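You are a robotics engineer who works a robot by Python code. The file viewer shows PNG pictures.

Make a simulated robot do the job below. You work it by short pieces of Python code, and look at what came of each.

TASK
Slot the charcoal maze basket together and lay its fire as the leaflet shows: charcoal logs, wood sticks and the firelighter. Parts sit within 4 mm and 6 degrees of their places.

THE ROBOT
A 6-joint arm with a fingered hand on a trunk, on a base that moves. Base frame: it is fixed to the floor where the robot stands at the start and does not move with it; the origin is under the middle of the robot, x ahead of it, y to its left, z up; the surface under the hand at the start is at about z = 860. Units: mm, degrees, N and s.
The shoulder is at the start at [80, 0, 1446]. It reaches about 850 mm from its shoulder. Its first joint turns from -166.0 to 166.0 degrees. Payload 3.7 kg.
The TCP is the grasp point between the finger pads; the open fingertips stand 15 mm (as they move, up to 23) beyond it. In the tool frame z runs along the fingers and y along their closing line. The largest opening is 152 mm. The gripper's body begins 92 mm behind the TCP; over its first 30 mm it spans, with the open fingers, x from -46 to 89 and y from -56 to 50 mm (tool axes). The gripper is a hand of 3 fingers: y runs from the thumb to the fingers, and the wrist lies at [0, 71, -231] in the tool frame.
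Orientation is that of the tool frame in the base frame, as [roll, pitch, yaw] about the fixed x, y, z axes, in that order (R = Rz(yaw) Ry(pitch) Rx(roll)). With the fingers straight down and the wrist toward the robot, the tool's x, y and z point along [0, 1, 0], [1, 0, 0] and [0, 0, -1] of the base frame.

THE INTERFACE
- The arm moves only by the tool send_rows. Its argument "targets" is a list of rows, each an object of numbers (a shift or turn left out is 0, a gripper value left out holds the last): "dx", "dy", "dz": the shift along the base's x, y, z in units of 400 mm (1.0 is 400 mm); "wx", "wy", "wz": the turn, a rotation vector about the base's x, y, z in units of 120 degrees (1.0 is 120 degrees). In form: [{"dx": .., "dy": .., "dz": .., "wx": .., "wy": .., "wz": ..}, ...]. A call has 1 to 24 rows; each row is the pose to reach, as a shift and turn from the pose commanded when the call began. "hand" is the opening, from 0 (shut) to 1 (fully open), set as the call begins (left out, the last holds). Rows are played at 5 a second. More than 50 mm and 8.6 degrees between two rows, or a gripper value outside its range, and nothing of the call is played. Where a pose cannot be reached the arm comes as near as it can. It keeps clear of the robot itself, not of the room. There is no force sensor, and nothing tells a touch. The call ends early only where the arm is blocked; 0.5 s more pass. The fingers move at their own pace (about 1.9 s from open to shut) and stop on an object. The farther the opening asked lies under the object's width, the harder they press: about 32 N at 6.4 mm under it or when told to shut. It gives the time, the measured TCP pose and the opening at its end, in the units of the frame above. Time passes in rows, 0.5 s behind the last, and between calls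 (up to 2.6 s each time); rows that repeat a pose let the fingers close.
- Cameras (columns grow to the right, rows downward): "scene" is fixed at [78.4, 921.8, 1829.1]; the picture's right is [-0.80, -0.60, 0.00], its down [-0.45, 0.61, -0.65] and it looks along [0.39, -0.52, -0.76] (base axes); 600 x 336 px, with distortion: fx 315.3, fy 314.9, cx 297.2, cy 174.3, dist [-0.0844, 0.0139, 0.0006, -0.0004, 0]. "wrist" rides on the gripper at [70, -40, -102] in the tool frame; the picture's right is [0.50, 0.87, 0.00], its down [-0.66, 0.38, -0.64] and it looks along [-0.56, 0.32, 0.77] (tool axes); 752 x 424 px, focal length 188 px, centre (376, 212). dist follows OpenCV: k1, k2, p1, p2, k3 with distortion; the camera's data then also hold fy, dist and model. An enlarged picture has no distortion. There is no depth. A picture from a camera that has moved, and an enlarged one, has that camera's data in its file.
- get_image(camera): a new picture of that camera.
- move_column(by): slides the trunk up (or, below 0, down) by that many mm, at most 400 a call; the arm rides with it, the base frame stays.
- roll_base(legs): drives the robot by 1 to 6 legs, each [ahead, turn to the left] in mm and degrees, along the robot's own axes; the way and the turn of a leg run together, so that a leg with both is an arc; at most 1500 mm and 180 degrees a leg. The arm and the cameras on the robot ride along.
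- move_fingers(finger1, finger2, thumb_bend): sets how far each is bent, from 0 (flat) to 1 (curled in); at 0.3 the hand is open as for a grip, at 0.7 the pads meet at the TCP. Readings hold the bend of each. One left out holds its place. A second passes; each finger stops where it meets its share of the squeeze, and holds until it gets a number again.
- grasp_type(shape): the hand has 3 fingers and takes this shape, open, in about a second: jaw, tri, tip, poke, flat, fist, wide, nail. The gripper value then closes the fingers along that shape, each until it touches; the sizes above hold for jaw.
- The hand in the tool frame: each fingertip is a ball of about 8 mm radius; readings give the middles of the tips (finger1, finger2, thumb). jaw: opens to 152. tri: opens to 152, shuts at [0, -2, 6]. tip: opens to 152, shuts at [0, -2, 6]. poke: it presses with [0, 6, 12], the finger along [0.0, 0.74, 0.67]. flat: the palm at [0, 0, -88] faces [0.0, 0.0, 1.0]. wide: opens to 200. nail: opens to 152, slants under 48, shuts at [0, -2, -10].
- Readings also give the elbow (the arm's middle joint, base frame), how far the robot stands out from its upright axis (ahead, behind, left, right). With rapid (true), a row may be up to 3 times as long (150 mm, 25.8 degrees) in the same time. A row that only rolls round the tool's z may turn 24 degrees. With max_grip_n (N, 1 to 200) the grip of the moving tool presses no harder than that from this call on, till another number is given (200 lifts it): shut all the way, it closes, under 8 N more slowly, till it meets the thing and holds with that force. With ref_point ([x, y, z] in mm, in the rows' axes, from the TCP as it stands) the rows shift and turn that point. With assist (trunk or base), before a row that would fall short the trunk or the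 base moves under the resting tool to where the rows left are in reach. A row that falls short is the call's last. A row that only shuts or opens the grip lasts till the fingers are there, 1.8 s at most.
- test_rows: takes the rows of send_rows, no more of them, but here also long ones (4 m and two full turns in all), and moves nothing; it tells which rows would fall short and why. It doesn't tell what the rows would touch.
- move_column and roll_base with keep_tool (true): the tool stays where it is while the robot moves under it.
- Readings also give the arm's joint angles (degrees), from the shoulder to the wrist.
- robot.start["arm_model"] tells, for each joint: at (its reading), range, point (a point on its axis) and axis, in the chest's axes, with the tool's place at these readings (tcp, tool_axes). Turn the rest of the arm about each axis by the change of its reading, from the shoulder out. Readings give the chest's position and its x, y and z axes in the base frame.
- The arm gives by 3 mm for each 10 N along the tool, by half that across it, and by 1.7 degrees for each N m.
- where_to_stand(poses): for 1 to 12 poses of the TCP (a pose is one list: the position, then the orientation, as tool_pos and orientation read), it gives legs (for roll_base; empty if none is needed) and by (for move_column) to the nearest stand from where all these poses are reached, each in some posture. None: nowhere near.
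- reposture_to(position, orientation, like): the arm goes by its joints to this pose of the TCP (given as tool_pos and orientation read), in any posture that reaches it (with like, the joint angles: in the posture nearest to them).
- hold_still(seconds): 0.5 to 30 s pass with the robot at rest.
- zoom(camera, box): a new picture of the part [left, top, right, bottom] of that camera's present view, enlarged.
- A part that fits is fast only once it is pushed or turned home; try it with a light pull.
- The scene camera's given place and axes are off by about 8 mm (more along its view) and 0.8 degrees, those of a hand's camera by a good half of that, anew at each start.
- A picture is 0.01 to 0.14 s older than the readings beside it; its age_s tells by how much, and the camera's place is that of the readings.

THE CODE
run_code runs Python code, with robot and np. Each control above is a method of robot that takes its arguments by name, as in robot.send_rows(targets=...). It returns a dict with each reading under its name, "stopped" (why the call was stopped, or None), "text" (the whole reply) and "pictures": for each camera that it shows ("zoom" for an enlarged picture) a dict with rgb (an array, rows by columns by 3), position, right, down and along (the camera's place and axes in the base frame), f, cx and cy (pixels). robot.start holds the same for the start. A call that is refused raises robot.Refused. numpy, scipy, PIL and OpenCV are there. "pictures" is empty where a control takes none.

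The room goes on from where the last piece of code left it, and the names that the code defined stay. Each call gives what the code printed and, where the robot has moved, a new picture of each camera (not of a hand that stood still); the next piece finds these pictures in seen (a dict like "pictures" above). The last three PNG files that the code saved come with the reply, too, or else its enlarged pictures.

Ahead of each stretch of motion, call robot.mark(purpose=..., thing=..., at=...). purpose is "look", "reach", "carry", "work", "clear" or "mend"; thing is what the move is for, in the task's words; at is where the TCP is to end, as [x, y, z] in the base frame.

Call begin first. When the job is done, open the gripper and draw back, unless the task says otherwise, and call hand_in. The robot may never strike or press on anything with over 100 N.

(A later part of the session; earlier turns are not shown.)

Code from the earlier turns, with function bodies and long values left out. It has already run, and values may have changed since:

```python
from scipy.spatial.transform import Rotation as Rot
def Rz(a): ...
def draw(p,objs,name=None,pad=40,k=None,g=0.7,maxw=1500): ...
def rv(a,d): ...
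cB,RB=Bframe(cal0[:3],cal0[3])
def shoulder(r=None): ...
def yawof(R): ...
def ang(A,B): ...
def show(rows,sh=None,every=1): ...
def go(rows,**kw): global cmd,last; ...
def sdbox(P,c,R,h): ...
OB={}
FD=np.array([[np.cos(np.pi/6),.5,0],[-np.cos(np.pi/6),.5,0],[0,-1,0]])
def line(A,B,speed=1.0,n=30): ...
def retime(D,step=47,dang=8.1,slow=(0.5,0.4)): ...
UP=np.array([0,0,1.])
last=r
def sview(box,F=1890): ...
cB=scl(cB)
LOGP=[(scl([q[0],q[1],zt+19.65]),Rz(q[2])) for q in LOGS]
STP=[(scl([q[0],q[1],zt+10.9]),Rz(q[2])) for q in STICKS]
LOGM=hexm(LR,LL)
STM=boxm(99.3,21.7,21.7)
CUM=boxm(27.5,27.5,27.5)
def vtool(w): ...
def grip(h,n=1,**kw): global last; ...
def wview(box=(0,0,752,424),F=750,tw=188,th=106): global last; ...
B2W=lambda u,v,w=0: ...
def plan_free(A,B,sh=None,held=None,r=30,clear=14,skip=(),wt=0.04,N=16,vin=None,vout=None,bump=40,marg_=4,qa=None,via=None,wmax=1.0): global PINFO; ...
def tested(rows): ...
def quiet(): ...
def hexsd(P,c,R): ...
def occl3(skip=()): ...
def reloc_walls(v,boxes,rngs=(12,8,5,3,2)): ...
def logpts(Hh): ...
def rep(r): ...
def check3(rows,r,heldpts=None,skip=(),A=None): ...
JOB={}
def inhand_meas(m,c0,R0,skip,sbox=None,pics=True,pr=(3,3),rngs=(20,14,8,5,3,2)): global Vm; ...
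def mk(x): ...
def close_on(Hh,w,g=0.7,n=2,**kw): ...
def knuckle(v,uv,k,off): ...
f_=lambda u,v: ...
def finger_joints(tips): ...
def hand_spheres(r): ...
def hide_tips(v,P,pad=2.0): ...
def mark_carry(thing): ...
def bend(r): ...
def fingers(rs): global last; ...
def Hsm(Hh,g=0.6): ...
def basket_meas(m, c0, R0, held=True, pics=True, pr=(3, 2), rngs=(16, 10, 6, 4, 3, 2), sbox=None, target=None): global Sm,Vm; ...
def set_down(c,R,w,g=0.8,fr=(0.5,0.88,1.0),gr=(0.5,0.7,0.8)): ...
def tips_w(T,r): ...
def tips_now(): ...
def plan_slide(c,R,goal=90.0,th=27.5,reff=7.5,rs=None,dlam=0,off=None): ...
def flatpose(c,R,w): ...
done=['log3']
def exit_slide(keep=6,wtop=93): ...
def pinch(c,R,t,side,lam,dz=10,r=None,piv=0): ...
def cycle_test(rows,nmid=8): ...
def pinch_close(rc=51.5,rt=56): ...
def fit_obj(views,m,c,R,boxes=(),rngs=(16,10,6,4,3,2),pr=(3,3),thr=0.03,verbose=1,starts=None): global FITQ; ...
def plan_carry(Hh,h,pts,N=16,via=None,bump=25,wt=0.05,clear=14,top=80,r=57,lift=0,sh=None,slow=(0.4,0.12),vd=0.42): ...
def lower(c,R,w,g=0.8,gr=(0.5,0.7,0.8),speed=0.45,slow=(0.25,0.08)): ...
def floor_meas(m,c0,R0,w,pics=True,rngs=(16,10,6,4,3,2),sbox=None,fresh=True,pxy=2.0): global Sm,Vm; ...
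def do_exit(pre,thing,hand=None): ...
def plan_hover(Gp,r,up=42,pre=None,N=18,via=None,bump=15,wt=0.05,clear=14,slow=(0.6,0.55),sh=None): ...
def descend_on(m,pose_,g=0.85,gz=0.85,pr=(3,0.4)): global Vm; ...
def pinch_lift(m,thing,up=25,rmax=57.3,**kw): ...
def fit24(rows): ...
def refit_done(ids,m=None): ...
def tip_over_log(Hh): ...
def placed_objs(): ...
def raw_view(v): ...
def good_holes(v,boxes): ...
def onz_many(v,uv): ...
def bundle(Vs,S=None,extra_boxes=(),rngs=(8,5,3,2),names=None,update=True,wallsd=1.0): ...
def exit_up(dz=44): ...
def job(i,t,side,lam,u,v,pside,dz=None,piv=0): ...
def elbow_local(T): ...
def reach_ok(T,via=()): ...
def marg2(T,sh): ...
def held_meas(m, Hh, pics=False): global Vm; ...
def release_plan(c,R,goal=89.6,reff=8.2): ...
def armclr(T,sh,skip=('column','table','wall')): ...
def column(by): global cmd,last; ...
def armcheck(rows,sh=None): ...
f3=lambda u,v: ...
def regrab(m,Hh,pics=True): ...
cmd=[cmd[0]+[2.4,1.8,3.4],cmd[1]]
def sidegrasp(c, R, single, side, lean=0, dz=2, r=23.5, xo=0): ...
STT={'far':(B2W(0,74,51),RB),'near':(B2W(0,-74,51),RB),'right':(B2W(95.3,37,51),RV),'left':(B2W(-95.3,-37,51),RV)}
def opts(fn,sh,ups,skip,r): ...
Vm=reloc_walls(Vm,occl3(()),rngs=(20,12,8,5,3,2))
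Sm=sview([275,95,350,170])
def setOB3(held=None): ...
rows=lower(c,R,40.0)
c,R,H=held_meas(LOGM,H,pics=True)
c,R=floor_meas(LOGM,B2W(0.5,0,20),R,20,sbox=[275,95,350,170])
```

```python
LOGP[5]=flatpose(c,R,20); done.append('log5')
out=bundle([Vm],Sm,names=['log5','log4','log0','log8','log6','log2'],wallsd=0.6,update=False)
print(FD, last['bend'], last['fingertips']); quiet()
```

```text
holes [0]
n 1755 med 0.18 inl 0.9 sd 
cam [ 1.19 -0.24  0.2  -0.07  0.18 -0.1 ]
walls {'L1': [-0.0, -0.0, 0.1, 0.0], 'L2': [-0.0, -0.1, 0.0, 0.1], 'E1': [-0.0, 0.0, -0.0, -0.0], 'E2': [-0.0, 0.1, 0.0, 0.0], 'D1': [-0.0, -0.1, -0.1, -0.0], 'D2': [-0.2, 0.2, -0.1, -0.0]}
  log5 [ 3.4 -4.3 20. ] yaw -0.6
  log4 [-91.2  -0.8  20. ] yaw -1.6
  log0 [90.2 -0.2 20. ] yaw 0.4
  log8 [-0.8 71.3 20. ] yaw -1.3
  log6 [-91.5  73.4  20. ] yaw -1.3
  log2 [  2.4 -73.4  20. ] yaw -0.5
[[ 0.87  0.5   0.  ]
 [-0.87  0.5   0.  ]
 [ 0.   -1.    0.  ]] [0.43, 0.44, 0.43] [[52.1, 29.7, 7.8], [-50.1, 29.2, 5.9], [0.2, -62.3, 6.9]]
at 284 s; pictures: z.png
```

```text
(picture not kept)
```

```python
out=bundle([Vm],Sm,names=['log5','log4','log0'],wallsd=0.6,update=True); quiet()
setOB3()
bias=vtool(Vm)[0]-cmd[0]; print('bias',RB.T@bias)
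def sph_clear(T,rs,skip_tip=None,tipobj='log5'):
    HP,HR=hand_spheres(rs); W=T[0]+HP@T[1].T; nW=len(HP[:-5])//3; res=[]
    for k,o in OB.items():
        if k=='fat': continue
        d=(hexsd(W,o[0],o[1]) if k.startswith('log') else sdbox(W,*o))-HR
        if k==tipobj and skip_tip is not None: d[skip_tip*nW:skip_tip*nW+2]=99
        res.append((d.min(),k,int(d.argmin())//nW,int(d.argmin())%nW))
    return sorted(res)
cu=RB.T@(LOGP[5][0]-cB)
R0=RB.T@cmd[1]
res=[]
for k in (0,1):
  for r_ in (35,45,60.5):
    for wt_ in (38.5,41,43):
      dvv=(28-0.5*(wt_-20))/0.866; tip=B2W(cu[0]+9,cu[1]-dvv-1.5,wt_); best=(-99,)
      for yw in np.arange(0,70,8)*(1 if k==0 else -1):
        for pv_ in np.arange(5,36,6)*(1 if k==0 else -1):
          for ln in np.arange(-16,9,4):
            Rt=rv(RB[:,1],pv_)@rv(RB[:,0],ln)@Rz(yw)@rv(RB[:,0],-17)@cmd[1]
            T=(tip-Rt@(FD[k]*r_+[0,0,6]),Rt); s=sph_clear(T,r_,k)
            sc=min(s[0][0],3)-0.02*ang(Rt,cmd[1])
            if sc>best[0]: best=(sc,yw,pv_,ln,round(ang(Rt,cmd[1])),round(marg2(T,shoulder())[0]),[(round(a,1),b,c_,d) for a,b,c_,d in s[:3]])
      print(k,r_,wt_,'tip v %.1f'%(cu[1]-dvv-1.5),str(best).replace('np.float64','').replace('np.int64',''))
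```

```text
holes [0]
n 1356 med 0.16 inl 0.9 sd 
cam [ 1.22 -0.11  0.14 -0.08  0.2  -0.09]
walls {'L1': [-0.0, 0.0, 0.1, 0.0], 'L2': [0.0, -0.2, 0.0, 0.1], 'E1': [-0.0, 0.0, -0.0, -0.0], 'E2': [-0.0, 0.1, -0.0, 0.0], 'D1': [-0.1, -0.0, -0.1, -0.0], 'D2': [-0.1, 0.1, -0.0, -0.0]}
  log5 [ 3.4 -4.3 20. ] yaw -0.6
  log4 [-91.3  -0.8  20. ] yaw -1.6
  log0 [90.1 -0.1 20. ] yaw 0.4
bias [ 1.12 -0.74  1.27]
0 35 38.5 tip v -27.4 ((-1.798413715881027), (48), (11), (-4), 52, 14, [((-0.8), 'D2', 0, 1), ((-0.5), 'log5', 0, 2), ((0.7), 'log2', 1, 0)])
0 35 41 tip v -26.0 ((-0.6526445987537415), (40), (11), (-4), 45, 18, [((0.3), 'log5', 0, 2), ((0.3), 'D2', 0, 1), ((2.8), 'log4', 2, 1)])
0 35 43 tip v -24.8 ((-0.1537622885708818), (32), (11), (-4), 39, 22, [((0.6), 'D2', 0, 16), ((1.0), 'log5', 0, 2), ((4.6), 'log4', 2, 1)])
0 45 38.5 tip v -27.4 ((-1.749464412361024), (48), (11), (-8), 54, 13, [((-0.7), 'D2', 0, 1), ((-0.5), 'log5', 0, 2), ((2.3), 'log4', 2, 0)])
0 45 41 tip v -26.0 ((-0.6537273044635257), (40), (11), (-4), 45, 17, [((0.2), 'D2', 0, 1), ((0.6), 'log5', 0, 2), ((4.6), 'log4', 2, 0)])
0 45 43 tip v -24.8 ((0.22817130636980554), (40), (11), (0), 43, 17, [((1.1), 'log5', 0, 2), ((1.2), 'D2', 0, 16), ((5.5), 'log1', 1, 0)])
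0 60.5 38.5 tip v -27.4 ((-1.6550393614947343), (64), (5), (-4), 67, 4, [((-0.3), 'D2', 0, 1), ((0.2), 'log5', 0, 2), ((0.7), 'L2', 1, 0)])
0 60.5 41 tip v -26.0 ((-0.6036950374147039), (40), (11), (-8), 47, 15, [((0.3), 'D2', 0, 1), ((0.8), 'log5', 0, 2), ((2.9), 'L2', 1, 2)])
0 60.5 43 tip v -24.8 ((0.4345964104332445), (40), (11), (-4), 45, 15, [((1.3), 'log5', 0, 2), ((1.3), 'D2', 0, 1), ((2.5), 'L2', 1, 3)])
1 35 38.5 tip v -27.4 ((-1.7982416355018884), (-48), (-11), (-4), 52, 2, [((-0.8), 'D2', 1, 1), ((-0.4), 'log5', 1, 2), ((1.1), 'log0', 2, 0)])
1 35 41 tip v -26.0 ((-0.6344365650301326), (-40), (-11), (-4), 45, -7, [((0.3), 'D2', 1, 1), ((0.3), 'log5', 1, 2), ((2.6), 'log0', 2, 0)])
1 35 43 tip v -24.8 ((-0.06808692612420164), (-24), (-17), (-12), 41, 7, [((0.7), 'log5', 1, 2), ((0.8), 'D1', 2, 6), ((0.8), 'D2', 1, 1)])
1 45 38.5 tip v -27.4 ((-1.7487897210312793), (-48), (-11), (-8), 54, 2, [((-0.7), 'D2', 1, 1), ((-0.5), 'log5', 1, 2), ((2.9), 'log0', 2, 0)])
1 45 41 tip v -26.0 ((-0.6544848575947176), (-40), (-11), (-4), 45, -5, [((0.2), 'D2', 1, 1), ((0.7), 'log5', 1, 2), ((5.3), 'log0', 2, 0)])
1 45 43 tip v -24.8 ((0.27096236978646937), (-40), (-11), (0), 43, -3, [((1.1), 'log5', 1, 2), ((1.3), 'D2', 1, 1), ((7.3), 'log3', 0, 0)])
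1 60.5 38.5 tip v -27.4 ((-1.7805459557955388), (-64), (-23), (0), 66, 31, [((-0.5), 'D2', 1, 1), ((-0.1), 'log5', 1, 2), ((0.1), 'L2', 0, 0)])
1 60.5 41 tip v -26.0 ((-0.5993786492897644), (-40), (-11), (-8), 47, -5, [((0.3), 'D2', 1, 1), ((0.9), 'log5', 1, 2), ((5.0), 'L2', 0, 2)])
1 60.5 43 tip v -24.8 ((0.4449843600211908), (-40), (-11), (-4), 45, -3, [((1.3), 'log5', 1, 2), ((1.4), 'D2', 1, 1), ((4.5), 'L2', 0, 2)])
at 284 s; pictures: z.png
```

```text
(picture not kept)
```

```python
from scipy.optimize import minimize
Rc0=cmd[1].copy()
def nudgeT(x,r_,tip):
    Rt=rv(RB[:,1],x[1])@rv(RB[:,0],x[2])@Rz(x[0])@rv(RB[:,0],-17)@Rc0
    return (tip-Rt@(FD[0]*r_+[0,0,6]),Rt)
for r_ in (40,46,52):
  for wt_ in (41.5,42.5):
    dvv=(28-0.5*(wt_-20))/0.866; tip=B2W(cu[0]+9,cu[1]-dvv-0.8,wt_)
    def cost(x):
        T=nudgeT(x,r_,tip); s=sph_clear(T,r_,0); HP,HR=hand_spheres(r_); W=T[0]+HP@T[1].T
        dD=(sdbox(W,*OB['D2'])-HR)[2:].min(); oth=min(a for a,b,c_,d in s if b not in('D2','log5')); l5=[a for a,b,c_,d in s if b=='log5'][0]
        return -min(dD,3)-0.5*min(oth,7)-0.5*min(l5,1.5)+0.03*ang(T[1],Rc0)
    b=min((minimize(cost,x0,method='Nelder-Mead',options=dict(xatol=0.3,fatol=0.01)) for x0 in([40,11,-4],[35,15,-6])),key=lambda b:b.fun)
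    T=nudgeT(b.x,r_,tip); print(r_,wt_,b.x.round(1),round(ang(T[1],Rc0)),round(marg2(T,shoulder())[0]),str([(round(a,1),b_,c_,d) for a,b_,c_,d in sph_clear(T,r_,0)[:4]]).replace('np.float64',''),tips_w(T,r_).round(0).tolist())
```

```text
40 41.5 [48.2 13.3 -5. ] 53 13 [((-1.1), 'log5', 0, 2), ((1.7), 'D2', 0, 1), ((7.4), 'log4', 2, 0), ((7.8), 'log2', 1, 0)] [[12.0, -25.0, 42.0], [-31.0, -77.0, 56.0], [-54.0, -11.0, 55.0]]
40 42.5 [44.4 12.4 -3.2] 49 15 [((-0.5), 'log5', 0, 2), ((2.0), 'D2', 0, 1), ((7.0), 'log2', 1, 0), ((7.3), 'log4', 2, 0)] [[12.0, -24.0, 42.0], [-35.0, -73.0, 55.0], [-53.0, -6.0, 55.0]]
46 41.5 [46.3 12.7 -7.2] 52 13 [((-0.9), 'log5', 0, 2), ((1.7), 'D2', 0, 1), ((7.5), 'L2', 1, 16), ((7.6), 'log4', 2, 0)] [[12.0, -25.0, 42.0], [-39.0, -83.0, 60.0], [-64.0, -7.0, 56.0]]
46 42.5 [43.9 11.3 -4.1] 49 14 [((-0.3), 'log5', 0, 2), ((2.0), 'D2', 0, 1), ((7.0), 'L2', 1, 16), ((7.3), 'log4', 2, 0)] [[12.0, -24.0, 42.0], [-43.0, -80.0, 57.0], [-63.0, -3.0, 55.0]]
52 41.5 [42.8 12.  -6.4] 49 14 [((-0.2), 'log5', 0, 2), ((1.4), 'D2', 0, 1), ((7.0), 'L2', 1, 16), ((7.8), 'log4', 2, 0)] [[12.0, -25.0, 42.0], [-51.0, -86.0, 61.0], [-73.0, 1.0, 56.0]]
52 42.5 [41.3 11.2 -6.8] 48 15 [((-0.1), 'log5', 0, 2), ((2.0), 'D2', 0, 1), ((7.0), 'log4', 2, 0), ((9.5), 'L2', 1, 16)] [[12.0, -24.0, 42.0], [-52.0, -84.0, 62.0], [-72.0, 4.0, 55.0]]
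at 284 s; pictures: none, as the robot has not moved
```

```python
r_=46; wt_=42.0; xN=[45,12,-5.5]
dvv=(28-0.5*(wt_-20))/0.866
TN=nudgeT(xN,r_,B2W(cu[0]+9,cu[1]-dvv-0.8,wt_))
pre=exit_up(38); do_exit(pre,'charcoal log')
setOB3(); Th=(TN[0]+[0,0,13]-bias*0.5,TN[1]); Tu=(Th[0]+[0,0,34],Th[1])
D=plan_free(tuple(cmd),Tu,r=50,clear=10,vin=-UP,N=10,bump=5)
rows=retime(D+line(Tu,Th,0.42),slow=(0.5,0.15),dang=8.45); check3(rows,46); check3(rows[:3],60); show(rows); tested(rows); armcheck(rows)
```

```text
t 284.6 pos [682.5 -14.2 982. ] err [-0.26 -2.07 -0.37] rot [ 0.07  0.1  -0.  ] w 105.7 stop None
  r [59.97 61.27 61.1 ] z [7.8 6.  5.7] q [ 46.  15.  88.  44. -66. 126.]
free: {'len': 78.9, 'rot': 50.3, 'tilt': 16.8, 'clear': -0.2, 'ends': -0.2, 'mid': 8.8, 'jm': 6.0}
clear: 29D1 28D2 27D2 29D2 26D2 21D2 15D2 4D2 2D2 2D2
clear: 25D2 24D2 25D2
0 [676. -11. 989.] T [ 242. -186.] yaw -158 tilt 15 (array([ 47.,  16.,  88.,  45., -72., 124.]), 43)
1 [665. -10. 993.] T [ 232. -181.] yaw -151 tilt 13 (array([ 48.,  19.,  87.,  47., -80., 120.]), 35)
2 [653.  -8. 995.] T [ 220. -177.] yaw -144 tilt 11 (array([ 49.,  21.,  84.,  48., -88., 116.]), 27)
3 [641.  -7. 995.] T [ 209. -172.] yaw -137 tilt 11 (array([ 49.,  23.,  81.,  49., -95., 113.]), 20)
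4 [628.  -5. 995.] T [ 197. -168.] yaw -129 tilt 11 (array([  49.,   25.,   78.,   49., -101.,  109.]), 14)
5 [618.  -4. 993.] T [ 188. -164.] yaw -122 tilt 11 (array([  49.,   27.,   75.,   48., -106.,  105.]), 9)
6 [615.  -3. 987.] T [ 185. -162.] yaw -118 tilt 12 (array([  48.,   29.,   70.,   46., -109.,  101.]), 6)
7 [615.  -3. 972.] T [ 184. -162.] yaw -117 tilt 13 (array([  48.,   30.,   66.,   45., -107.,   98.]), 8)
8 [615.  -3. 959.] T [ 184. -162.] yaw -117 tilt 13 (array([  48.,   30.,   63.,   45., -105.,   95.]), 10)
9 [615.  -3. 951.] T [ 184. -162.] yaw -117 tilt 13 (array([  48.,   30.,   61.,   44., -104.,   94.]), 11)
arm clear 165 fat
at 285 s; pictures: scene, wrist
```

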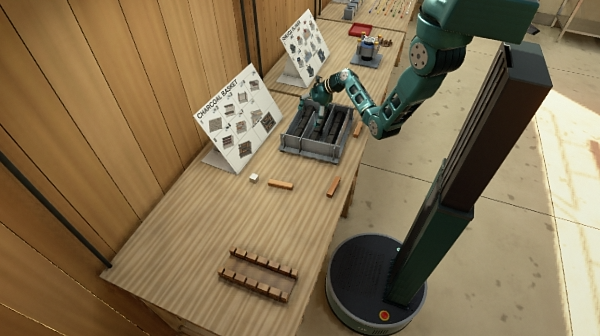

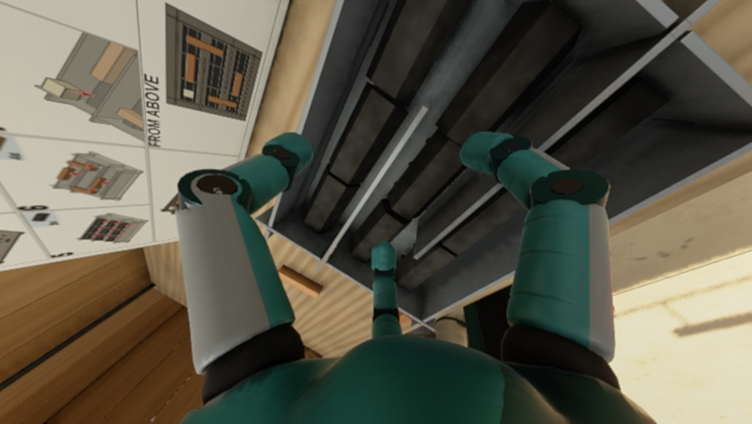

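```python
Th=(TN[0]+[0,0,13]-bias*0.5+RB[:,1]*2.5,TN[1]); Tu=(Th[0]+[0,0,32],Th[1])
D=plan_free(tuple(cmd),Tu,r=46,clear=8,vin=-UP,N=10,bump=3)
rows=retime(D+line(Tu,Th,0.5),slow=(0.6,0.2),dang=8.45); check3(rows,46); tested(rows)
robot.mark(purpose='mend',thing='charcoal log',at=(TN[0]+RB@[-3.4,5,0]).tolist())
go(rows,hand=(2*46-16)/152)
c,R=floor_meas(LOGM,*LOGP[5],20,sbox=[275,95,350,170])
rn=(np.array(last['fingertips'])*FD).sum(1); print(tips_w(vtool(Vm),rn),rn)
```

```text
free: {'len': 75.8, 'rot': 50.3, 'tilt': 16.8, 'clear': -1.5, 'ends': -1.5, 'mid': 7.5, 'jm': 6.7}
clear: 29D1 26D2 26D2 28D2 24D2 19D2 11D2 5D2 5D2
t 286.7 pos [616.2  -3.  952.8] err [-0.8  -0.43  2.08] rot [0.02 0.01 0.14] w 74.5 stop None
  r [45.95 46.56 46.1 ] z [6.3 6.4 6. ] q [  47.   31.   60.   44. -104.   94.]
n 416 med 0.43 inl 0.8 sd 
cam corr [ 0.76  0.29  0.19 -0.04  0.17  0.05]
vision-cmd [ 0.43 -1.29  1.97]
obj corr [-0.08  0.05 -0.07 -0.05  0.03 -0.01] score 147 n 212 inl 0.82
object uvw [ 3.31 -4.22 19.93] rot [-0.05  0.01 -0.57]
[[ 12.2  -23.12  56.32]
 [-41.58 -80.22  72.66]
 [-63.83  -3.18  69.67]] [45.95 46.56 46.1 ]
at 287 s; pictures: scene, wrist, a.png, b.png
```

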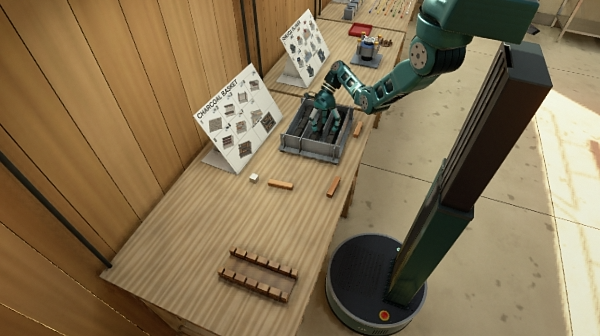

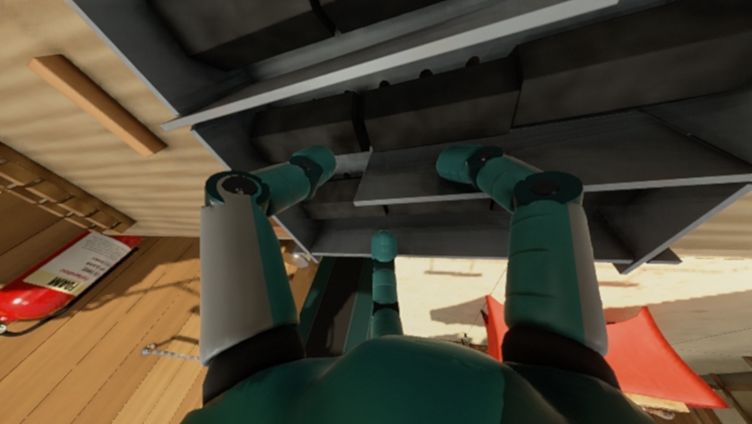

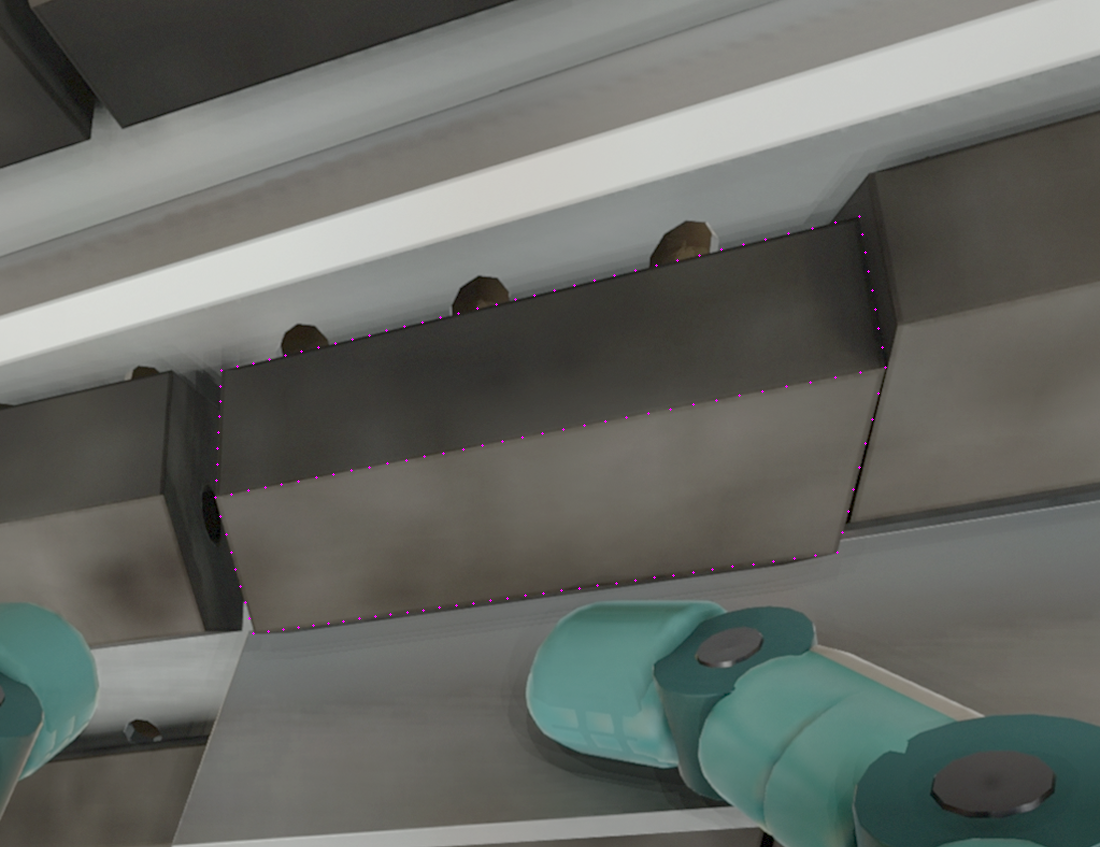

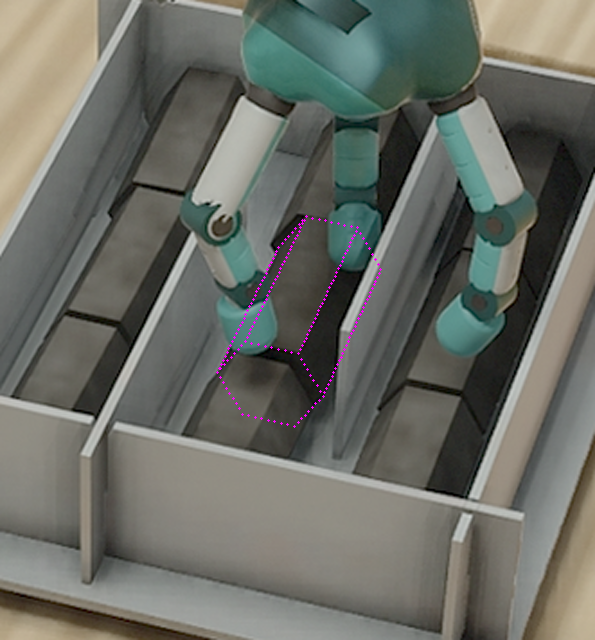

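```python
t0=tips_w(vtool(Vm),rn)[0]
way=[(12.4,-24.8,48),(12.4,-25.2,42.5),(12.2,-25.0,41.5),(10.6,-22.6,41.2),(8.9,-20.3,41.0)]
rows=[(cmd[0]+RB@(np.array(w_)-t0),cmd[1]) for w_ in way]
go(rows)
Vm=reloc_walls(wview((0,0,752,370)),occl3(())); print('vision-cmd',RB.T@(vtool(Vm)[0]-cmd[0]))
Sm=sview([275,95,350,170])
c,R=fit_obj([Vm,Sm],LOGM,B2W(1,-1,20),LOGP[5][1],boxes=occl3(('log5',)),rngs=(16,10,6,4,3,2),pr=([3,3,1.5],[4,0.5,2]))
print('object uvw',RB.T@(c-cB),'rot',np.degrees(RB.T@Rot.from_matrix(R@JOB['Rp'].T).as_rotvec()))
rn=(np.array(last['fingertips'])*FD).sum(1); print(tips_w(vtool(Vm),rn),rn)
draw(Vm,[(LOGM,c,R)],'a.png',pad=200,maxw=1100,g=0.55); draw(Sm,[(LOGM,c,R)],'b.png',pad=120,maxw=800,g=0.55)
```

```text
t 288.1 pos [620.8   0.8 936.3] err [ 2.09 -0.62  0.9 ] rot [-0.07  0.05 -0.04] w 74.7 stop None
  r [45.95 46.56 46.1 ] z [6.3 6.4 6. ] q [  47.   31.   56.   44. -100.   92.]
n 390 med 0.69 inl 0.68 sd 
cam corr [-0.57  0.82 -0.78 -0.13  0.08  0.06]
vision-cmd [0.08 0.79 0.82]
obj corr [ 0.82  4.15 -0.12 -0.44 -0.    0.96] score 123 n 171 inl 0.89
object uvw [ 1.87  3.14 19.88] rot [-0.44 -0.02  0.39]
[[  8.58 -18.26  39.92]
 [-45.27 -75.32  56.14]
 [-67.44   1.75  53.19]] [45.95 46.56 46.1 ]
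at 288 s; pictures: scene, wrist, a.png, b.png
```

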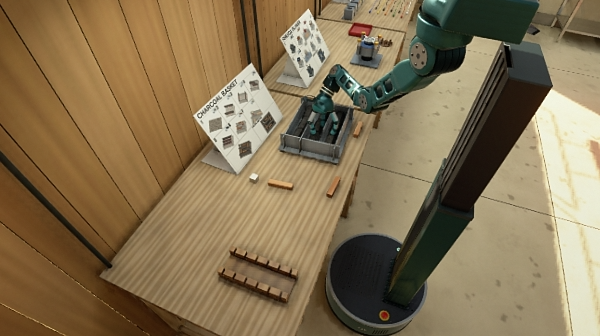

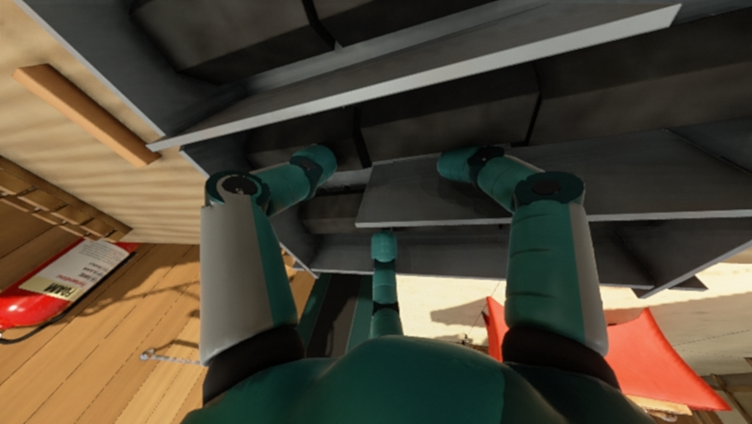

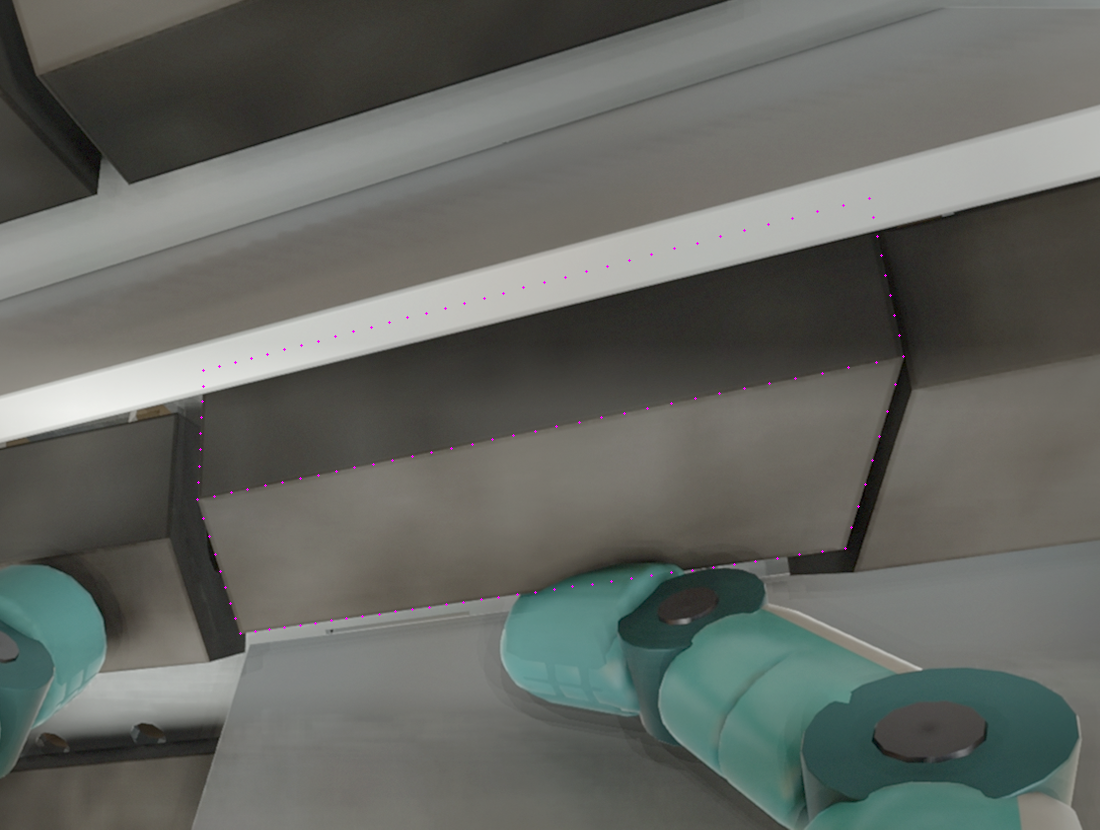

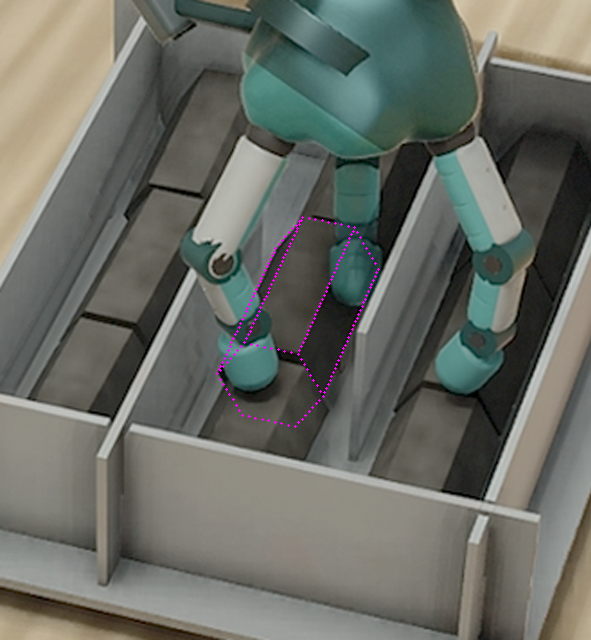

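```python
LOGP[5]=flatpose(c,R,20); cu=RB.T@(LOGP[5][0]-cB); setOB3()
MB=RB@np.array([0.4,-0.45,0.95]); Rc1=cmd[1].copy()
r_=46
for wt_ in (41,42):
    dvv=(28.5-0.5*(wt_-20))/0.866; tip=B2W(cu[0]+8,cu[1]+dvv+1.0,wt_)
    def cost(x):
        T=nudgeT(x,r_,tip); s=sph_clear(T,r_,0); HP,HR=hand_spheres(r_); W=T[0]+HP@T[1].T
        dD=(sdbox(W,*OB['D1'])-HR)[2:].min(); oth=min(a for a,b,c_,d in s if b not in('D1','log5')); l5=[a for a,b,c_,d in s if b=='log5'][0]
        return -min(dD,3)-0.5*min(oth,7)-0.5*min(l5,1.5)+0.04*ang(T[1],Rc1)
    b=min((minimize(cost,x0,method='Nelder-Mead',options=dict(xatol=0.3,fatol=0.01)) for x0 in([15,11,4],[25,15,8],[20,12,0])),key=lambda b:b.fun)
    T=nudgeT(b.x,r_,tip); print(r_,wt_,b.x.round(1),round(ang(T[1],Rc1)),round(marg2(T,shoulder())[0]),str([(round(a,1),b_,c_,d) for a,b_,c_,d in sph_clear(T,r_,0)[:4]]).replace('np.float64',''),tips_w(T,r_).round(0).tolist())
```

```text
46 41 [16.9 14.   9. ] 32 27 [((-0.2), 'log5', 0, 2), ((1.6), 'D1', 0, 1), ((7.0), 'log4', 1, 0), ((13.9), 'log0', 0, 16)] [[10.0, 25.0, 41.0], [-65.0, 2.0, 55.0], [-45.0, 78.0, 63.0]]
46 42 [22.4 14.4  8.5] 27 25 [((0.3), 'log5', 0, 2), ((1.9), 'D1', 0, 1), ((7.1), 'log4', 1, 0), ((8.6), 'D2', 1, 16)] [[10.0, 24.0, 42.0], [-63.0, -6.0, 55.0], [-50.0, 72.0, 64.0]]
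at 288 s; pictures: none, as the robot has not moved
```

```python
xN2=[20,14.2,8.7]; wt_=41.5; dvv=(28.5-0.5*(wt_-20))/0.866
def TT(u,v,w): T=nudgeT(xN2,46,B2W(u,v,w)); return (T[0]-MB,T[1])
S0=TT(cu[0]+8,cu[1]+dvv+0.9,wt_); Su=TT(cu[0]+8,cu[1]+dvv-1,wt_+27)
A1=(cmd[0]+RB@[0,-0.5,27],cmd[1])
mid=line(A1,Su,1.0,n=20); mid=[(p+[0,0,7*np.sin(np.pi*i/(len(mid)-1))],R_,w_) for i,(p,R_,w_) in enumerate(mid)]
rows=retime(line(cmd,A1,0.6)+mid+line(Su,(S0[0]+[0,0,1],S0[1]),0.4),slow=(0.4,0.1),dang=8.45)
vend=0.5+dvv
rows+=[TT(cu[0]+6.2,(cu[1]+dvv+0.9+vend)/2,wt_),TT(cu[0]+4.4,vend,wt_)]
check3([(p+MB,R_) for p,R_ in rows],46); tested(rows); print(np.array([tips_w((p+MB,R_),46).ravel() for p,R_ in rows]).round(1))
```

```text
clear: 2log5 8D2 13D2 11D2 9D1 4D1 3D1 2log5 -0log5 -2log5 -4log5
[[  8.9 -19.9  61.5 -44.8 -76.4  77.6 -67.    0.1  75. ]
 [  9.6 -13.4  70.6 -48.  -66.2  86.  -64.6  11.7  85.1]
 [ 10.4  -2.5  74.6 -53.2 -48.2  89.  -60.   31.1  91.1]
 [ 10.5   8.6  74.3 -58.1 -29.4  88.  -54.9  50.1  93. ]
 [ 10.3  17.   71.2 -61.6 -14.6  84.7 -50.8  64.   91.8]
 [  9.9  22.5  68.6 -63.7  -4.9  82.  -48.   72.7  90.4]
 [  9.9  23.5  56.1 -63.8  -3.8  69.5 -47.9  73.9  77.9]
 [  9.9  24.2  47.8 -63.8  -3.2  61.2 -47.9  74.5  69.6]
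 [  9.9  24.5  42.5 -63.8  -2.8  55.9 -47.9  74.9  64.3]
 [  8.1  22.8  41.5 -65.6  -4.6  54.9 -49.7  73.1  63.3]
 [  6.3  21.   41.5 -67.4  -6.3  54.9 -51.5  71.3  63.3]]
at 288 s; pictures: scene, wrist
```

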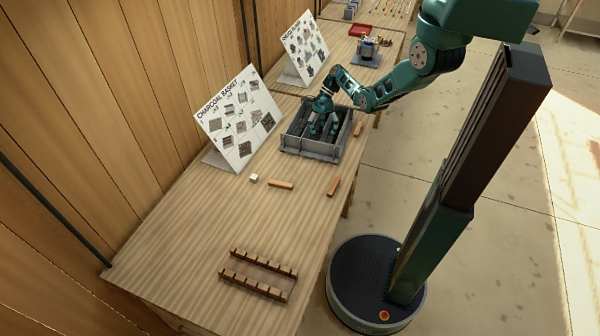

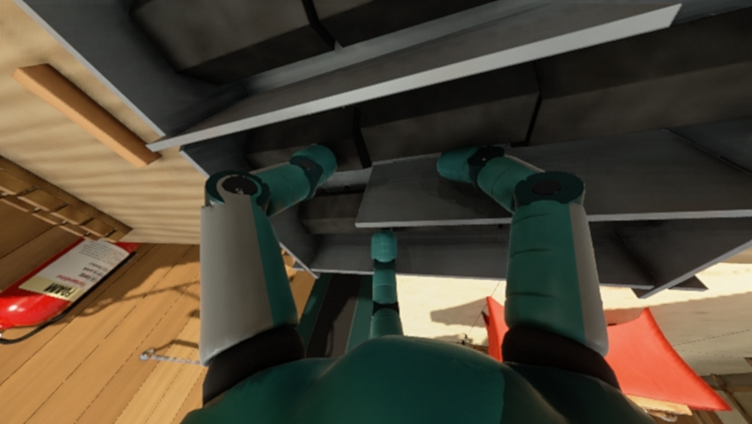

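```python
robot.mark(purpose='mend',thing='charcoal log',at=rows[-1][0].tolist())
go(rows)
Vm=reloc_walls(wview((0,0,752,370)),occl3(())); print('vision-cmd',RB.T@(vtool(Vm)[0]-cmd[0]))
Sm=sview([275,95,350,170])
c,R=fit_obj([Vm,Sm],LOGM,B2W(1,0.5,20),LOGP[5][1],boxes=occl3(('log5',)),rngs=(16,10,6,4,3,2),pr=([3,3,1.5],[4,0.5,2]))
print('object uvw',RB.T@(c-cB),'rot',np.degrees(RB.T@Rot.from_matrix(R@JOB['Rp'].T).as_rotvec()))
rn=(np.array(last['fingertips'])*FD).sum(1); print(tips_w(vtool(Vm),rn),rn)
draw(Vm,[(LOGM,c,R)],'a.png',pad=200,maxw=1100,g=0.55); draw(Sm,[(LOGM,c,R)],'b.png',pad=120,maxw=800,g=0.55)
```

```text
t 290.5 pos [675.9  21.7 940.6] err [ 1.88 -0.12  1.89] rot [-0.26 -0.02  0.16] w 75.4 stop None
  r [45.95 46.56 46.1 ] z [6.3 6.4 6. ] q [ 46.  25.  64.  53. -78. 110.]
n 386 med 0.3 inl 0.87 sd 
cam corr [ 1.07  0.24  1.16 -0.05  0.17 -0.06]
vision-cmd [ 0.15 -0.02  1.29]
obj corr [ 0.14  0.72 -0.16 -0.49  0.29 -0.28] score 107 n 141 inl 0.92
object uvw [ 1.13  1.22 19.84] rot [-0.49  0.27  0.12]
[[  6.12  21.52  42.18]
 [-67.82  -6.46  55.2 ]
 [-52.01  71.79  63.38]] [45.95 46.56 46.1 ]
at 291 s; pictures: scene, wrist, a.png, b.png
```

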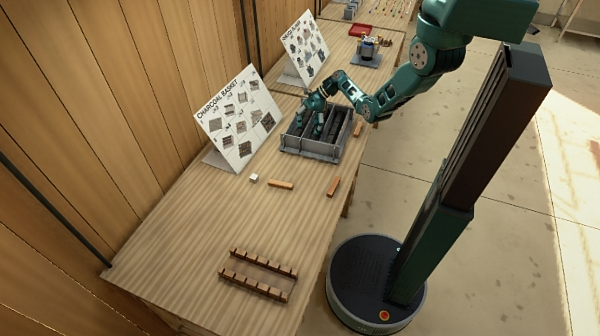

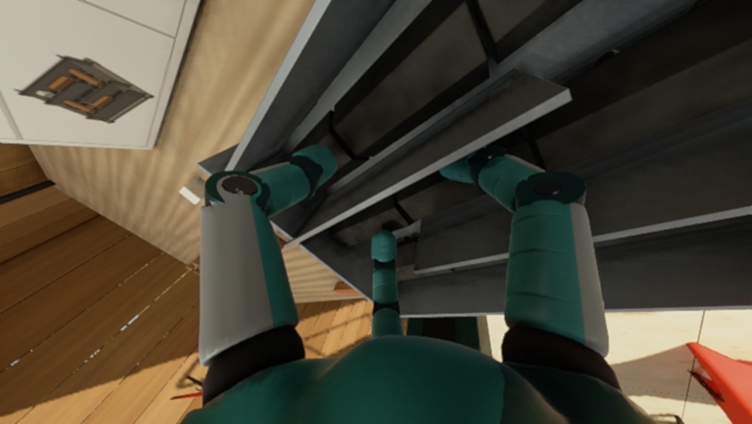

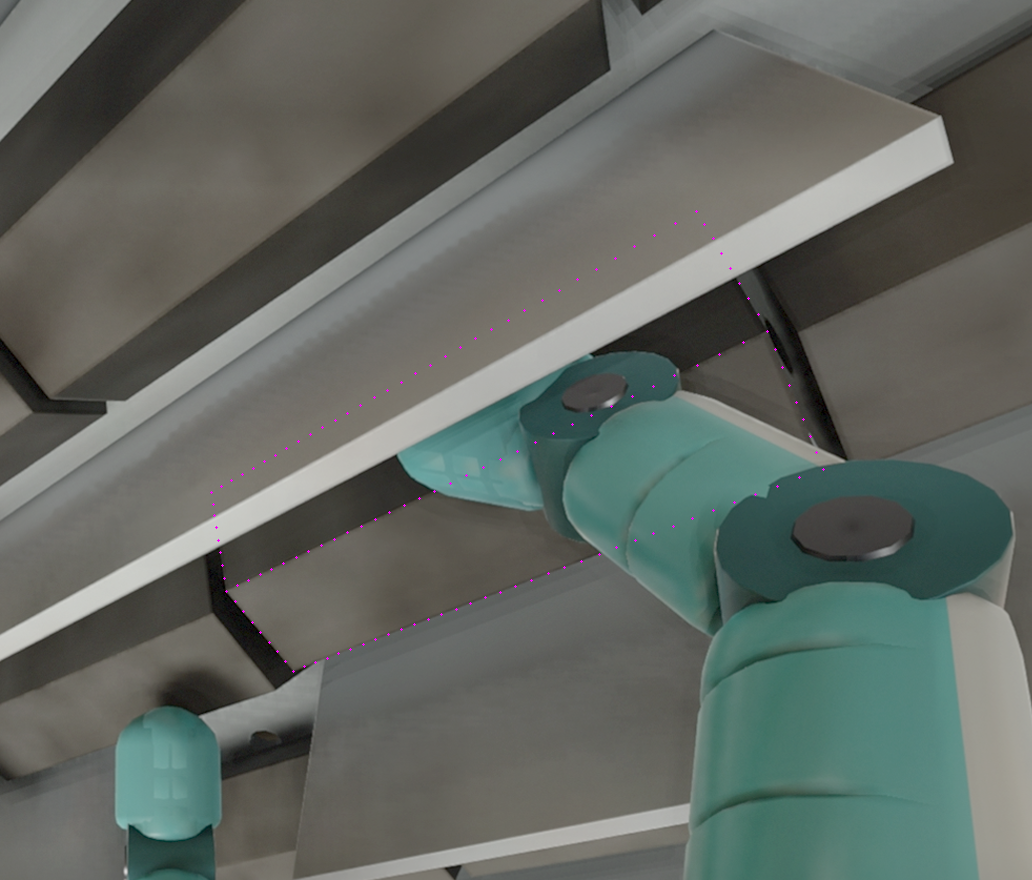

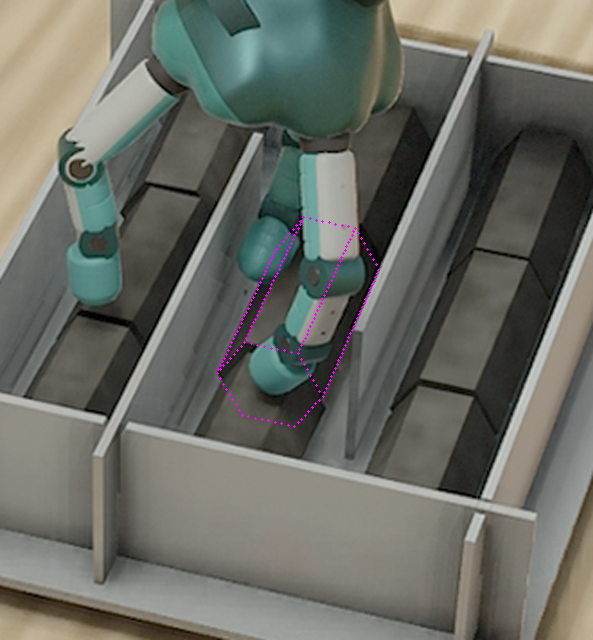

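```python
LOGP[5]=flatpose(c,R,20); setOB3()
print({k:(RB.T@(v[0]-cB)).round(1).tolist() for k,v in STT.items()} if isinstance(list(STT.values())[0][0],np.ndarray) else STT)
print({k:(v[0].round(1).tolist(),round(np.degrees(np.arctan2(v[1][1,0],v[1][0,0])),1)) for k,v in (STP.items() if isinstance(STP,dict) else enumerate(STP))})
print(STM[0].max(0),CUM[0].max(0))
for r_ in (22,24,28,56,64): print(r_,finger_joints([FD[k]*r_+[0,0,6] for k in range(3)])[2].round(1).tolist())
```

```text
{'far': [-0.0, 74.0, 51.0], 'near': [0.0, -74.0, 51.0], 'right': [95.3, 37.0, 51.0], 'left': [-95.3, -37.0, 51.0]}
{0: ([606.7, 323.5, 871.4], np.float64(21.2)), 1: ([428.9, 207.9, 871.4], np.float64(-79.1)), 2: ([768.8, -206.6, 871.2], np.float64(14.8)), 3: ([520.8, -155.7, 871.2], np.float64(-75.1))}
[49.65 10.85 10.85] [13.75 13.75 13.75]
22 [[0.0, -22.0, 6.0], [0.0, -32.0, -13.8], [0.0, -51.0, -39.0], [0.0, -38.5, -92.4]]
24 [[0.0, -24.0, 6.0], [0.0, -33.8, -14.3], [0.0, -52.7, -40.0], [0.0, -38.5, -92.4]]
28 [[0.0, -28.0, 6.0], [0.0, -37.4, -15.0], [0.0, -56.0, -41.9], [0.0, -38.5, -92.4]]
56 [[0.0, -56.0, 6.0], [0.0, -60.5, -17.9], [0.0, -70.0, -50.1], [0.0, -38.5, -92.4]]
64 [[0.0, -64.0, 6.0], [0.0, -66.5, -18.0], [0.0, -71.2, -50.7], [0.0, -38.5, -92.4]]
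at 291 s; pictures: none, as the robot has not moved
```

```python
setOB3()
SH0=shoulder(); hd=np.array([np.cos(np.radians(SH0[1])),np.sin(np.radians(SH0[1])),0])
def SHf(d,dz=0): return (SH0[0]+hd*d+[0,0,dz],SH0[1])
def cl(T,rs,skip=()):
    HP,HR=hand_spheres(rs); W=T[0]+HP@T[1].T; best=(1e9,'')
    for k,o in OB.items():
        if k=='fat' or k in skip: continue
        d=((hexsd(W,o[0],o[1]) if k.startswith('log') else sdbox(W,*o))-HR); 
        if d.min()<best[0]: best=(float(d.min()),k)
    return best
def sg2(c,R,single,side,lean=0,piv=0,dz=2,r=24,xo=0):
    p,Rt=sidegrasp(c,R,single,side,lean,dz,r,xo)
    if piv: Q=rv(R[:,1],piv); o=c+R[:,2]*dz+R[:,0]*xo; p,Rt=o+Q@(p-o),Q@Rt
    return p,Rt
for name,(c,R) in STT.items():
    print('==',name)
    for t in range(3):
        for side in (1,-1):
            best=max((cl(pinch(c,R,t,side,lam,3,63.7),68.5,('column',))+(lam,) for lam in(0,5,10,14,18,22,26)),key=lambda x:min(x[0],3)-0.02*x[2]); T=pinch(c,R,t,side,best[2],3,63.7)
            s='pinch t%d %+d c%5.1f %-5s lam%2d psi%5.0f m %s'%(t,side,best[0],best[1],best[2],yawof(T[1]),[(round(marg2(T,SHf(d))[0]),round(marg2(T,SHf(d))[1])) for d in(0,100,210)])
            best=max((cl(sg2(c,R,t,side,ln,0,3,24),27.5,('column',))+(ln,) for ln in range(-16,17,2)),key=lambda x:min(x[0],5)-0.02*abs(x[2])); T=sg2(c,R,t,side,best[2],0,3,24)
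            print(s,' | side c%5.1f %-5s ln%3d psi%5.0f m %s'%(best[0],best[1],best[2],yawof(T[1]),[round(marg2(T,SHf(d))[0]) for d in(0,100,210)]))
```

```text
== far
pinch t0 +1 c  6.0 log6  lam 0 psi  -43 m [(-99, 0), (-99, 0), (-17, 14)]  | side c -7.3 D1    ln  8 psi  -43 m [-99, -7, -19]
pinch t0 -1 c  5.4 log6  lam14 psi  137 m [(19, -147), (14, -158), (2, -170)]  | side c -6.5 L1    ln 10 psi  137 m [9, 18, 6]
pinch t1 +1 c  6.0 log6  lam 0 psi   77 m [(-99, 0), (23, -90), (20, -103)]  | side c -7.2 D1    ln  8 psi   77 m [15, 25, 26]
pinch t1 -1 c  5.4 log6  lam14 psi -103 m [(-99, 0), (6, 83), (-8, 78)]  | side c -6.4 L1    ln 10 psi -103 m [-99, 13, -2]
pinch t2 +1 c  6.0 log6  lam 0 psi -163 m [(13, 134), (39, 133), (33, 125)]  | side c -5.2 D1    ln  0 psi -163 m [26, 42, 29]
pinch t2 -1 c  5.4 log6  lam14 psi   17 m [(-99, 0), (-99, 0), (-14, -59)]  | side c -4.6 L1    ln  2 psi   17 m [-99, 2, -10]
== near
pinch t0 +1 c  5.4 log1  lam14 psi  -43 m [(-9, 12), (-19, 1), (-25, -20)]  | side c -7.0 L2    ln 10 psi  -43 m [-12, -21, -24]
pinch t0 -1 c  6.0 log1  lam 0 psi  137 m [(7, -165), (-6, 178), (20, 152)]  | side c -7.3 D2    ln  8 psi  137 m [12, 0, 4]
pinch t1 +1 c  5.4 log1  lam14 psi   77 m [(28, -97), (29, -108), (20, -125)]  | side c -7.0 L2    ln 10 psi   77 m [27, 26, 19]
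pinch t1 -1 c  6.0 log1  lam 0 psi -103 m [(1, 73), (-10, 64), (-20, 47)]  | side c -7.1 D2    ln  8 psi -103 m [6, -6, -17]
pinch t2 +1 c  5.4 log1  lam14 psi -163 m [(35, 119), (25, 110), (15, 98)]  | side c -5.0 L2    ln  2 psi -163 m [36, 26, 13]
pinch t2 -1 c  6.0 log1  lam 0 psi   17 m [(-8, -52), (-8, -67), (-1, -82)]  | side c -5.8 L2    ln  0 psi   17 m [-6, -9, -4]
== right
pinch t0 +1 c -2.3 L1    lam14 psi   47 m [(-99, 0), (4, -79), (8, -97)]  | side c -2.6 D1    ln 10 psi   47 m [-99, -99, 15]
pinch t0 -1 c -1.3 D2    lam 0 psi -133 m [(-99, 0), (7, 82), (15, 80)]  | side c  0.2 E2    ln 14 psi -133 m [14, 31, 20]
pinch t1 +1 c -2.5 D2    lam14 psi  167 m [(9, 158), (18, 154), (27, 145)]  | side c -2.4 E2    ln 12 psi  167 m [-99, 23, 32]
pinch t1 -1 c -1.1 L1    lam 0 psi  -13 m [(-99, 0), (-99, 0), (1, -33)]  | side c  0.2 E2    ln 14 psi  -13 m [-99, 4, -6]
pinch t2 +1 c -2.5 D2    lam14 psi  -73 m [(-99, 0), (-99, 0), (-8, 25)]  | side c -0.3 D1    ln  2 psi  -73 m [-99, -99, -6]
pinch t2 -1 c -1.3 D2    lam 0 psi  107 m [(-99, 0), (29, -133), (24, -148)]  | side c  2.9 log7  ln  8 psi  107 m [13, 45, 32]
== left
pinch t0 +1 c -1.1 D1    lam 0 psi   47 m [(-7, -61), (-9, -70), (-3, -79)]  | side c -0.1 log4  ln 16 psi   47 m [-3, -7, -3]
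pinch t0 -1 c -2.9 L2    lam14 psi -133 m [(32, 110), (22, 100), (13, 80)]  | side c -2.7 E1    ln 10 psi -133 m [33, 19, 13]
pinch t1 +1 c -1.7 L2    lam 0 psi  167 m [(-4, -176), (0, 172), (7, 141)]  | side c -0.1 log1  ln 16 psi  167 m [-1, 10, 20]
pinch t1 -1 c -2.3 D1    lam14 psi  -13 m [(-16, 2), (-21, -10), (-19, -28)]  | side c -2.5 E1    ln 10 psi  -13 m [-17, -23, -21]
pinch t2 +1 c -1.7 L2    lam 0 psi  -73 m [(-5, 67), (-14, 61), (-24, 42)]  | side c  2.9 log4  ln  8 psi  -73 m [-6, -18, -29]
pinch t2 -1 c -2.9 L2    lam14 psi  107 m [(33, -108), (18, -114), (-2, -121)]  | side c -0.5 D2    ln  0 psi  107 m [27, 20, 2]
at 291 s; pictures: none, as the robot has not moved
```

```python
DS=(0,60,120,180,240)
for i,(c,R) in enumerate(STP):
    print('== stick',i)
    for t in range(3):
        for side in (1,-1):
            s=''
            for lam in (4,15):
                T=pinch(c,R,t,side,lam,3,63.7); cc=cl(T,72,('column','stick%d'%i))
                s+='| pin l%2d c%5.1f %-6s m %s J%4d'%(lam,cc[0],cc[1],' '.join('%3d'%round(marg2(T,SHf(d))[0]) for d in DS),marg2(T,SHf(120))[1])
            T=sg2(c,R,t,side,4,0,3,24); cc=cl(T,31,('column','stick%d'%i))
            print('t%d %+d psi%5.0f'%(t,side,yawof(T[1])),s,'| side c%5.1f %-6s m %s'%(cc[0],cc[1],' '.join('%3d'%round(marg2(T,SHf(d))[0]) for d in DS)))
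```

```text
== stick 0
t0 +1 psi   51 | pin l 4 c  5.9 table  m   1  -5 -11 -15 -16 J -20| pin l15 c  5.1 table  m   4  -5 -11 -13 -14 J -29 | side c  4.4 table  m   1  -4 -10 -14 -15
t0 -1 psi -129 | pin l 4 c  5.9 table  m  34  31  16   1 -13 J 140| pin l15 c  5.1 table  m  25  22  16   3  -7 J 153 | side c  4.4 table  m  27  24  16   3  -8
t1 +1 psi  171 | pin l 4 c  5.9 table  m  42  32  20  10   4 J-123| pin l15 c  5.1 table  m  34  31  17   4  -6 J-132 | side c  4.4 table  m  36  31  17   5  -3
t1 -1 psi   -9 | pin l 4 c  5.9 table  m   3  -4  -9 -12 -12 J  34| pin l15 c  5.1 table  m   4  -4  -9 -11 -11 J  43 | side c  4.4 table  m   2  -2  -7  -9  -8
t2 +1 psi  -69 | pin l 4 c  5.9 table  m  24  24  22  16   2 J  88| pin l15 c  5.1 table  m  17  20  17  16   4 J  81 | side c  4.4 table  m  21  20  17  17   3
t2 -1 psi  111 | pin l 4 c  5.9 table  m  21  17  12   8   4 J -77| pin l15 c  5.1 table  m  13  13   7   1  -6 J -72 | side c  4.4 table  m  17  15   9   4  -1
== stick 1
t0 +1 psi  -49 | pin l 4 c  5.9 table  m   2   1  -4 -10  -3 J  45| pin l15 c  5.1 table  m   9  -2 -10   1   5 J  31 | side c  4.4 table  m   2   0  -9  -3   7
t0 -1 psi  131 | pin l 4 c  5.9 table  m   3  -6   3  -4  -4 J -62| pin l15 c  5.1 table  m  12   0  -8   3  -1 J -87 | side c  4.4 table  m  10  -1  -7   5  -5
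t1 +1 psi   71 | pin l 4 c  5.9 table  m  -3  -4  -4  -8  -4 J -38| pin l15 c  5.1 table  m   4   1  -7  -2   4 J -22 | side c  4.4 table  m  -3  -4  -6  -5   5
t1 -1 psi -109 | pin l 4 c  5.9 table  m  -1 -11   5  -3  -3 J  69| pin l15 c  5.1 table  m   9  -3 -11   7   0 J  95 | side c  4.4 table  m   7  -5  -9   8  -4
t2 +1 psi -169 | pin l 4 c  5.9 table  m  -4 -18 -21  -1 -11 J-148| pin l15 c  5.1 table  m -13 -23  10 -17 -23 J -52 | side c  4.4 table  m -12 -24  19  -7 -14
t2 -1 psi   11 | pin l 4 c  5.9 table  m -20 -19 -16 -20 -30 J   5| pin l15 c  5.1 table  m -27 -28 -27 -23 -22 J   5 | side c  4.4 table  m -19 -20 -18 -14 -24
== stick 2
t0 +1 psi   45 | pin l 4 c-13.0 log7   m -99 -99 -99 -99 -99 J   0| pin l15 c-11.2 log7   m -99 -99 -99 -99 -99 J   0 | side c  2.3 base   m -99 -99 -99 -99 -99
t0 -1 psi -135 | pin l 4 c  5.7 table  m -99 -99 -99 -99 -99 J   0| pin l15 c  4.9 table  m -99 -99 -99 -99 -99 J   0 | side c  3.2 base   m -99 -99 -99 -99 -99
t1 +1 psi  165 | pin l 4 c-13.0 log7   m -99 -99 -99   5  14 J   0| pin l15 c-11.2 log7   m -99 -99 -99 -99 -99 J   0 | side c  2.3 base   m -99 -99 -99 -99 -99
t1 -1 psi  -15 | pin l 4 c  5.7 table  m -99 -99 -99 -99 -99 J   0| pin l15 c  0.3 E2     m -99 -99 -99 -99 -99 J   0 | side c  4.2 table  m -99 -99 -99 -99 -99
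t2 +1 psi  -75 | pin l 4 c-12.6 log7   m -99 -99 -99 -99 -99 J   0| pin l15 c-11.2 log7   m -99 -99 -99 -99 -99 J   0 | side c  4.2 table  m -99 -99 -99 -99 -99
t2 -1 psi  105 | pin l 4 c  5.7 table  m -99 -99 -99 -99   5 J   0| pin l15 c  4.9 table  m -99 -99 -99   3  15 J   0 | side c  3.2 base   m -99 -99 -99   5  17
== stick 3
t0 +1 psi  -45 | pin l 4 c-23.0 log3   m -99   5  -1  -3  -2 J -14| pin l15 c-25.7 log3   m   4   2  -2  -3  -2 J -22 | side c -4.8 base   m   0   1  -2  -2   0
t0 -1 psi  135 | pin l 4 c  5.7 table  m  -4   8  21  21  18 J 151| pin l15 c  4.9 table  m  -5   0  11  23  21 J 160 | side c -8.9 E2     m  -5   0  13  23  20
t1 +1 psi   75 | pin l 4 c-23.0 log3   m  33  36  30  25  23 J-118| pin l15 c-25.7 log3   m  38  31  26  23  21 J-125 | side c -4.8 base   m  39  32  27  24  21
t1 -1 psi -105 | pin l 4 c  5.7 table  m  11   5   0  -2  -3 J  39| pin l15 c  2.3 L2     m   5   5   1  -2  -3 J  47 | side c -8.9 E2     m   4   9   3   0  -2
t2 +1 psi -165 | pin l 4 c-26.0 log3   m  31  29  24  20  15 J  91| pin l15 c-25.7 log3   m  31  26  21  16  10 J  84 | side c -3.3 L2     m  32  26  22  17  11
t2 -1 psi   15 | pin l 4 c  5.7 table  m  11  12  14  19  24 J -71| pin l15 c  4.9 table  m -99   9  10  15  21 J -65 | side c -8.9 E2     m   1  12  13  16  21
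at 291 s; pictures: none, as the robot has not moved
```

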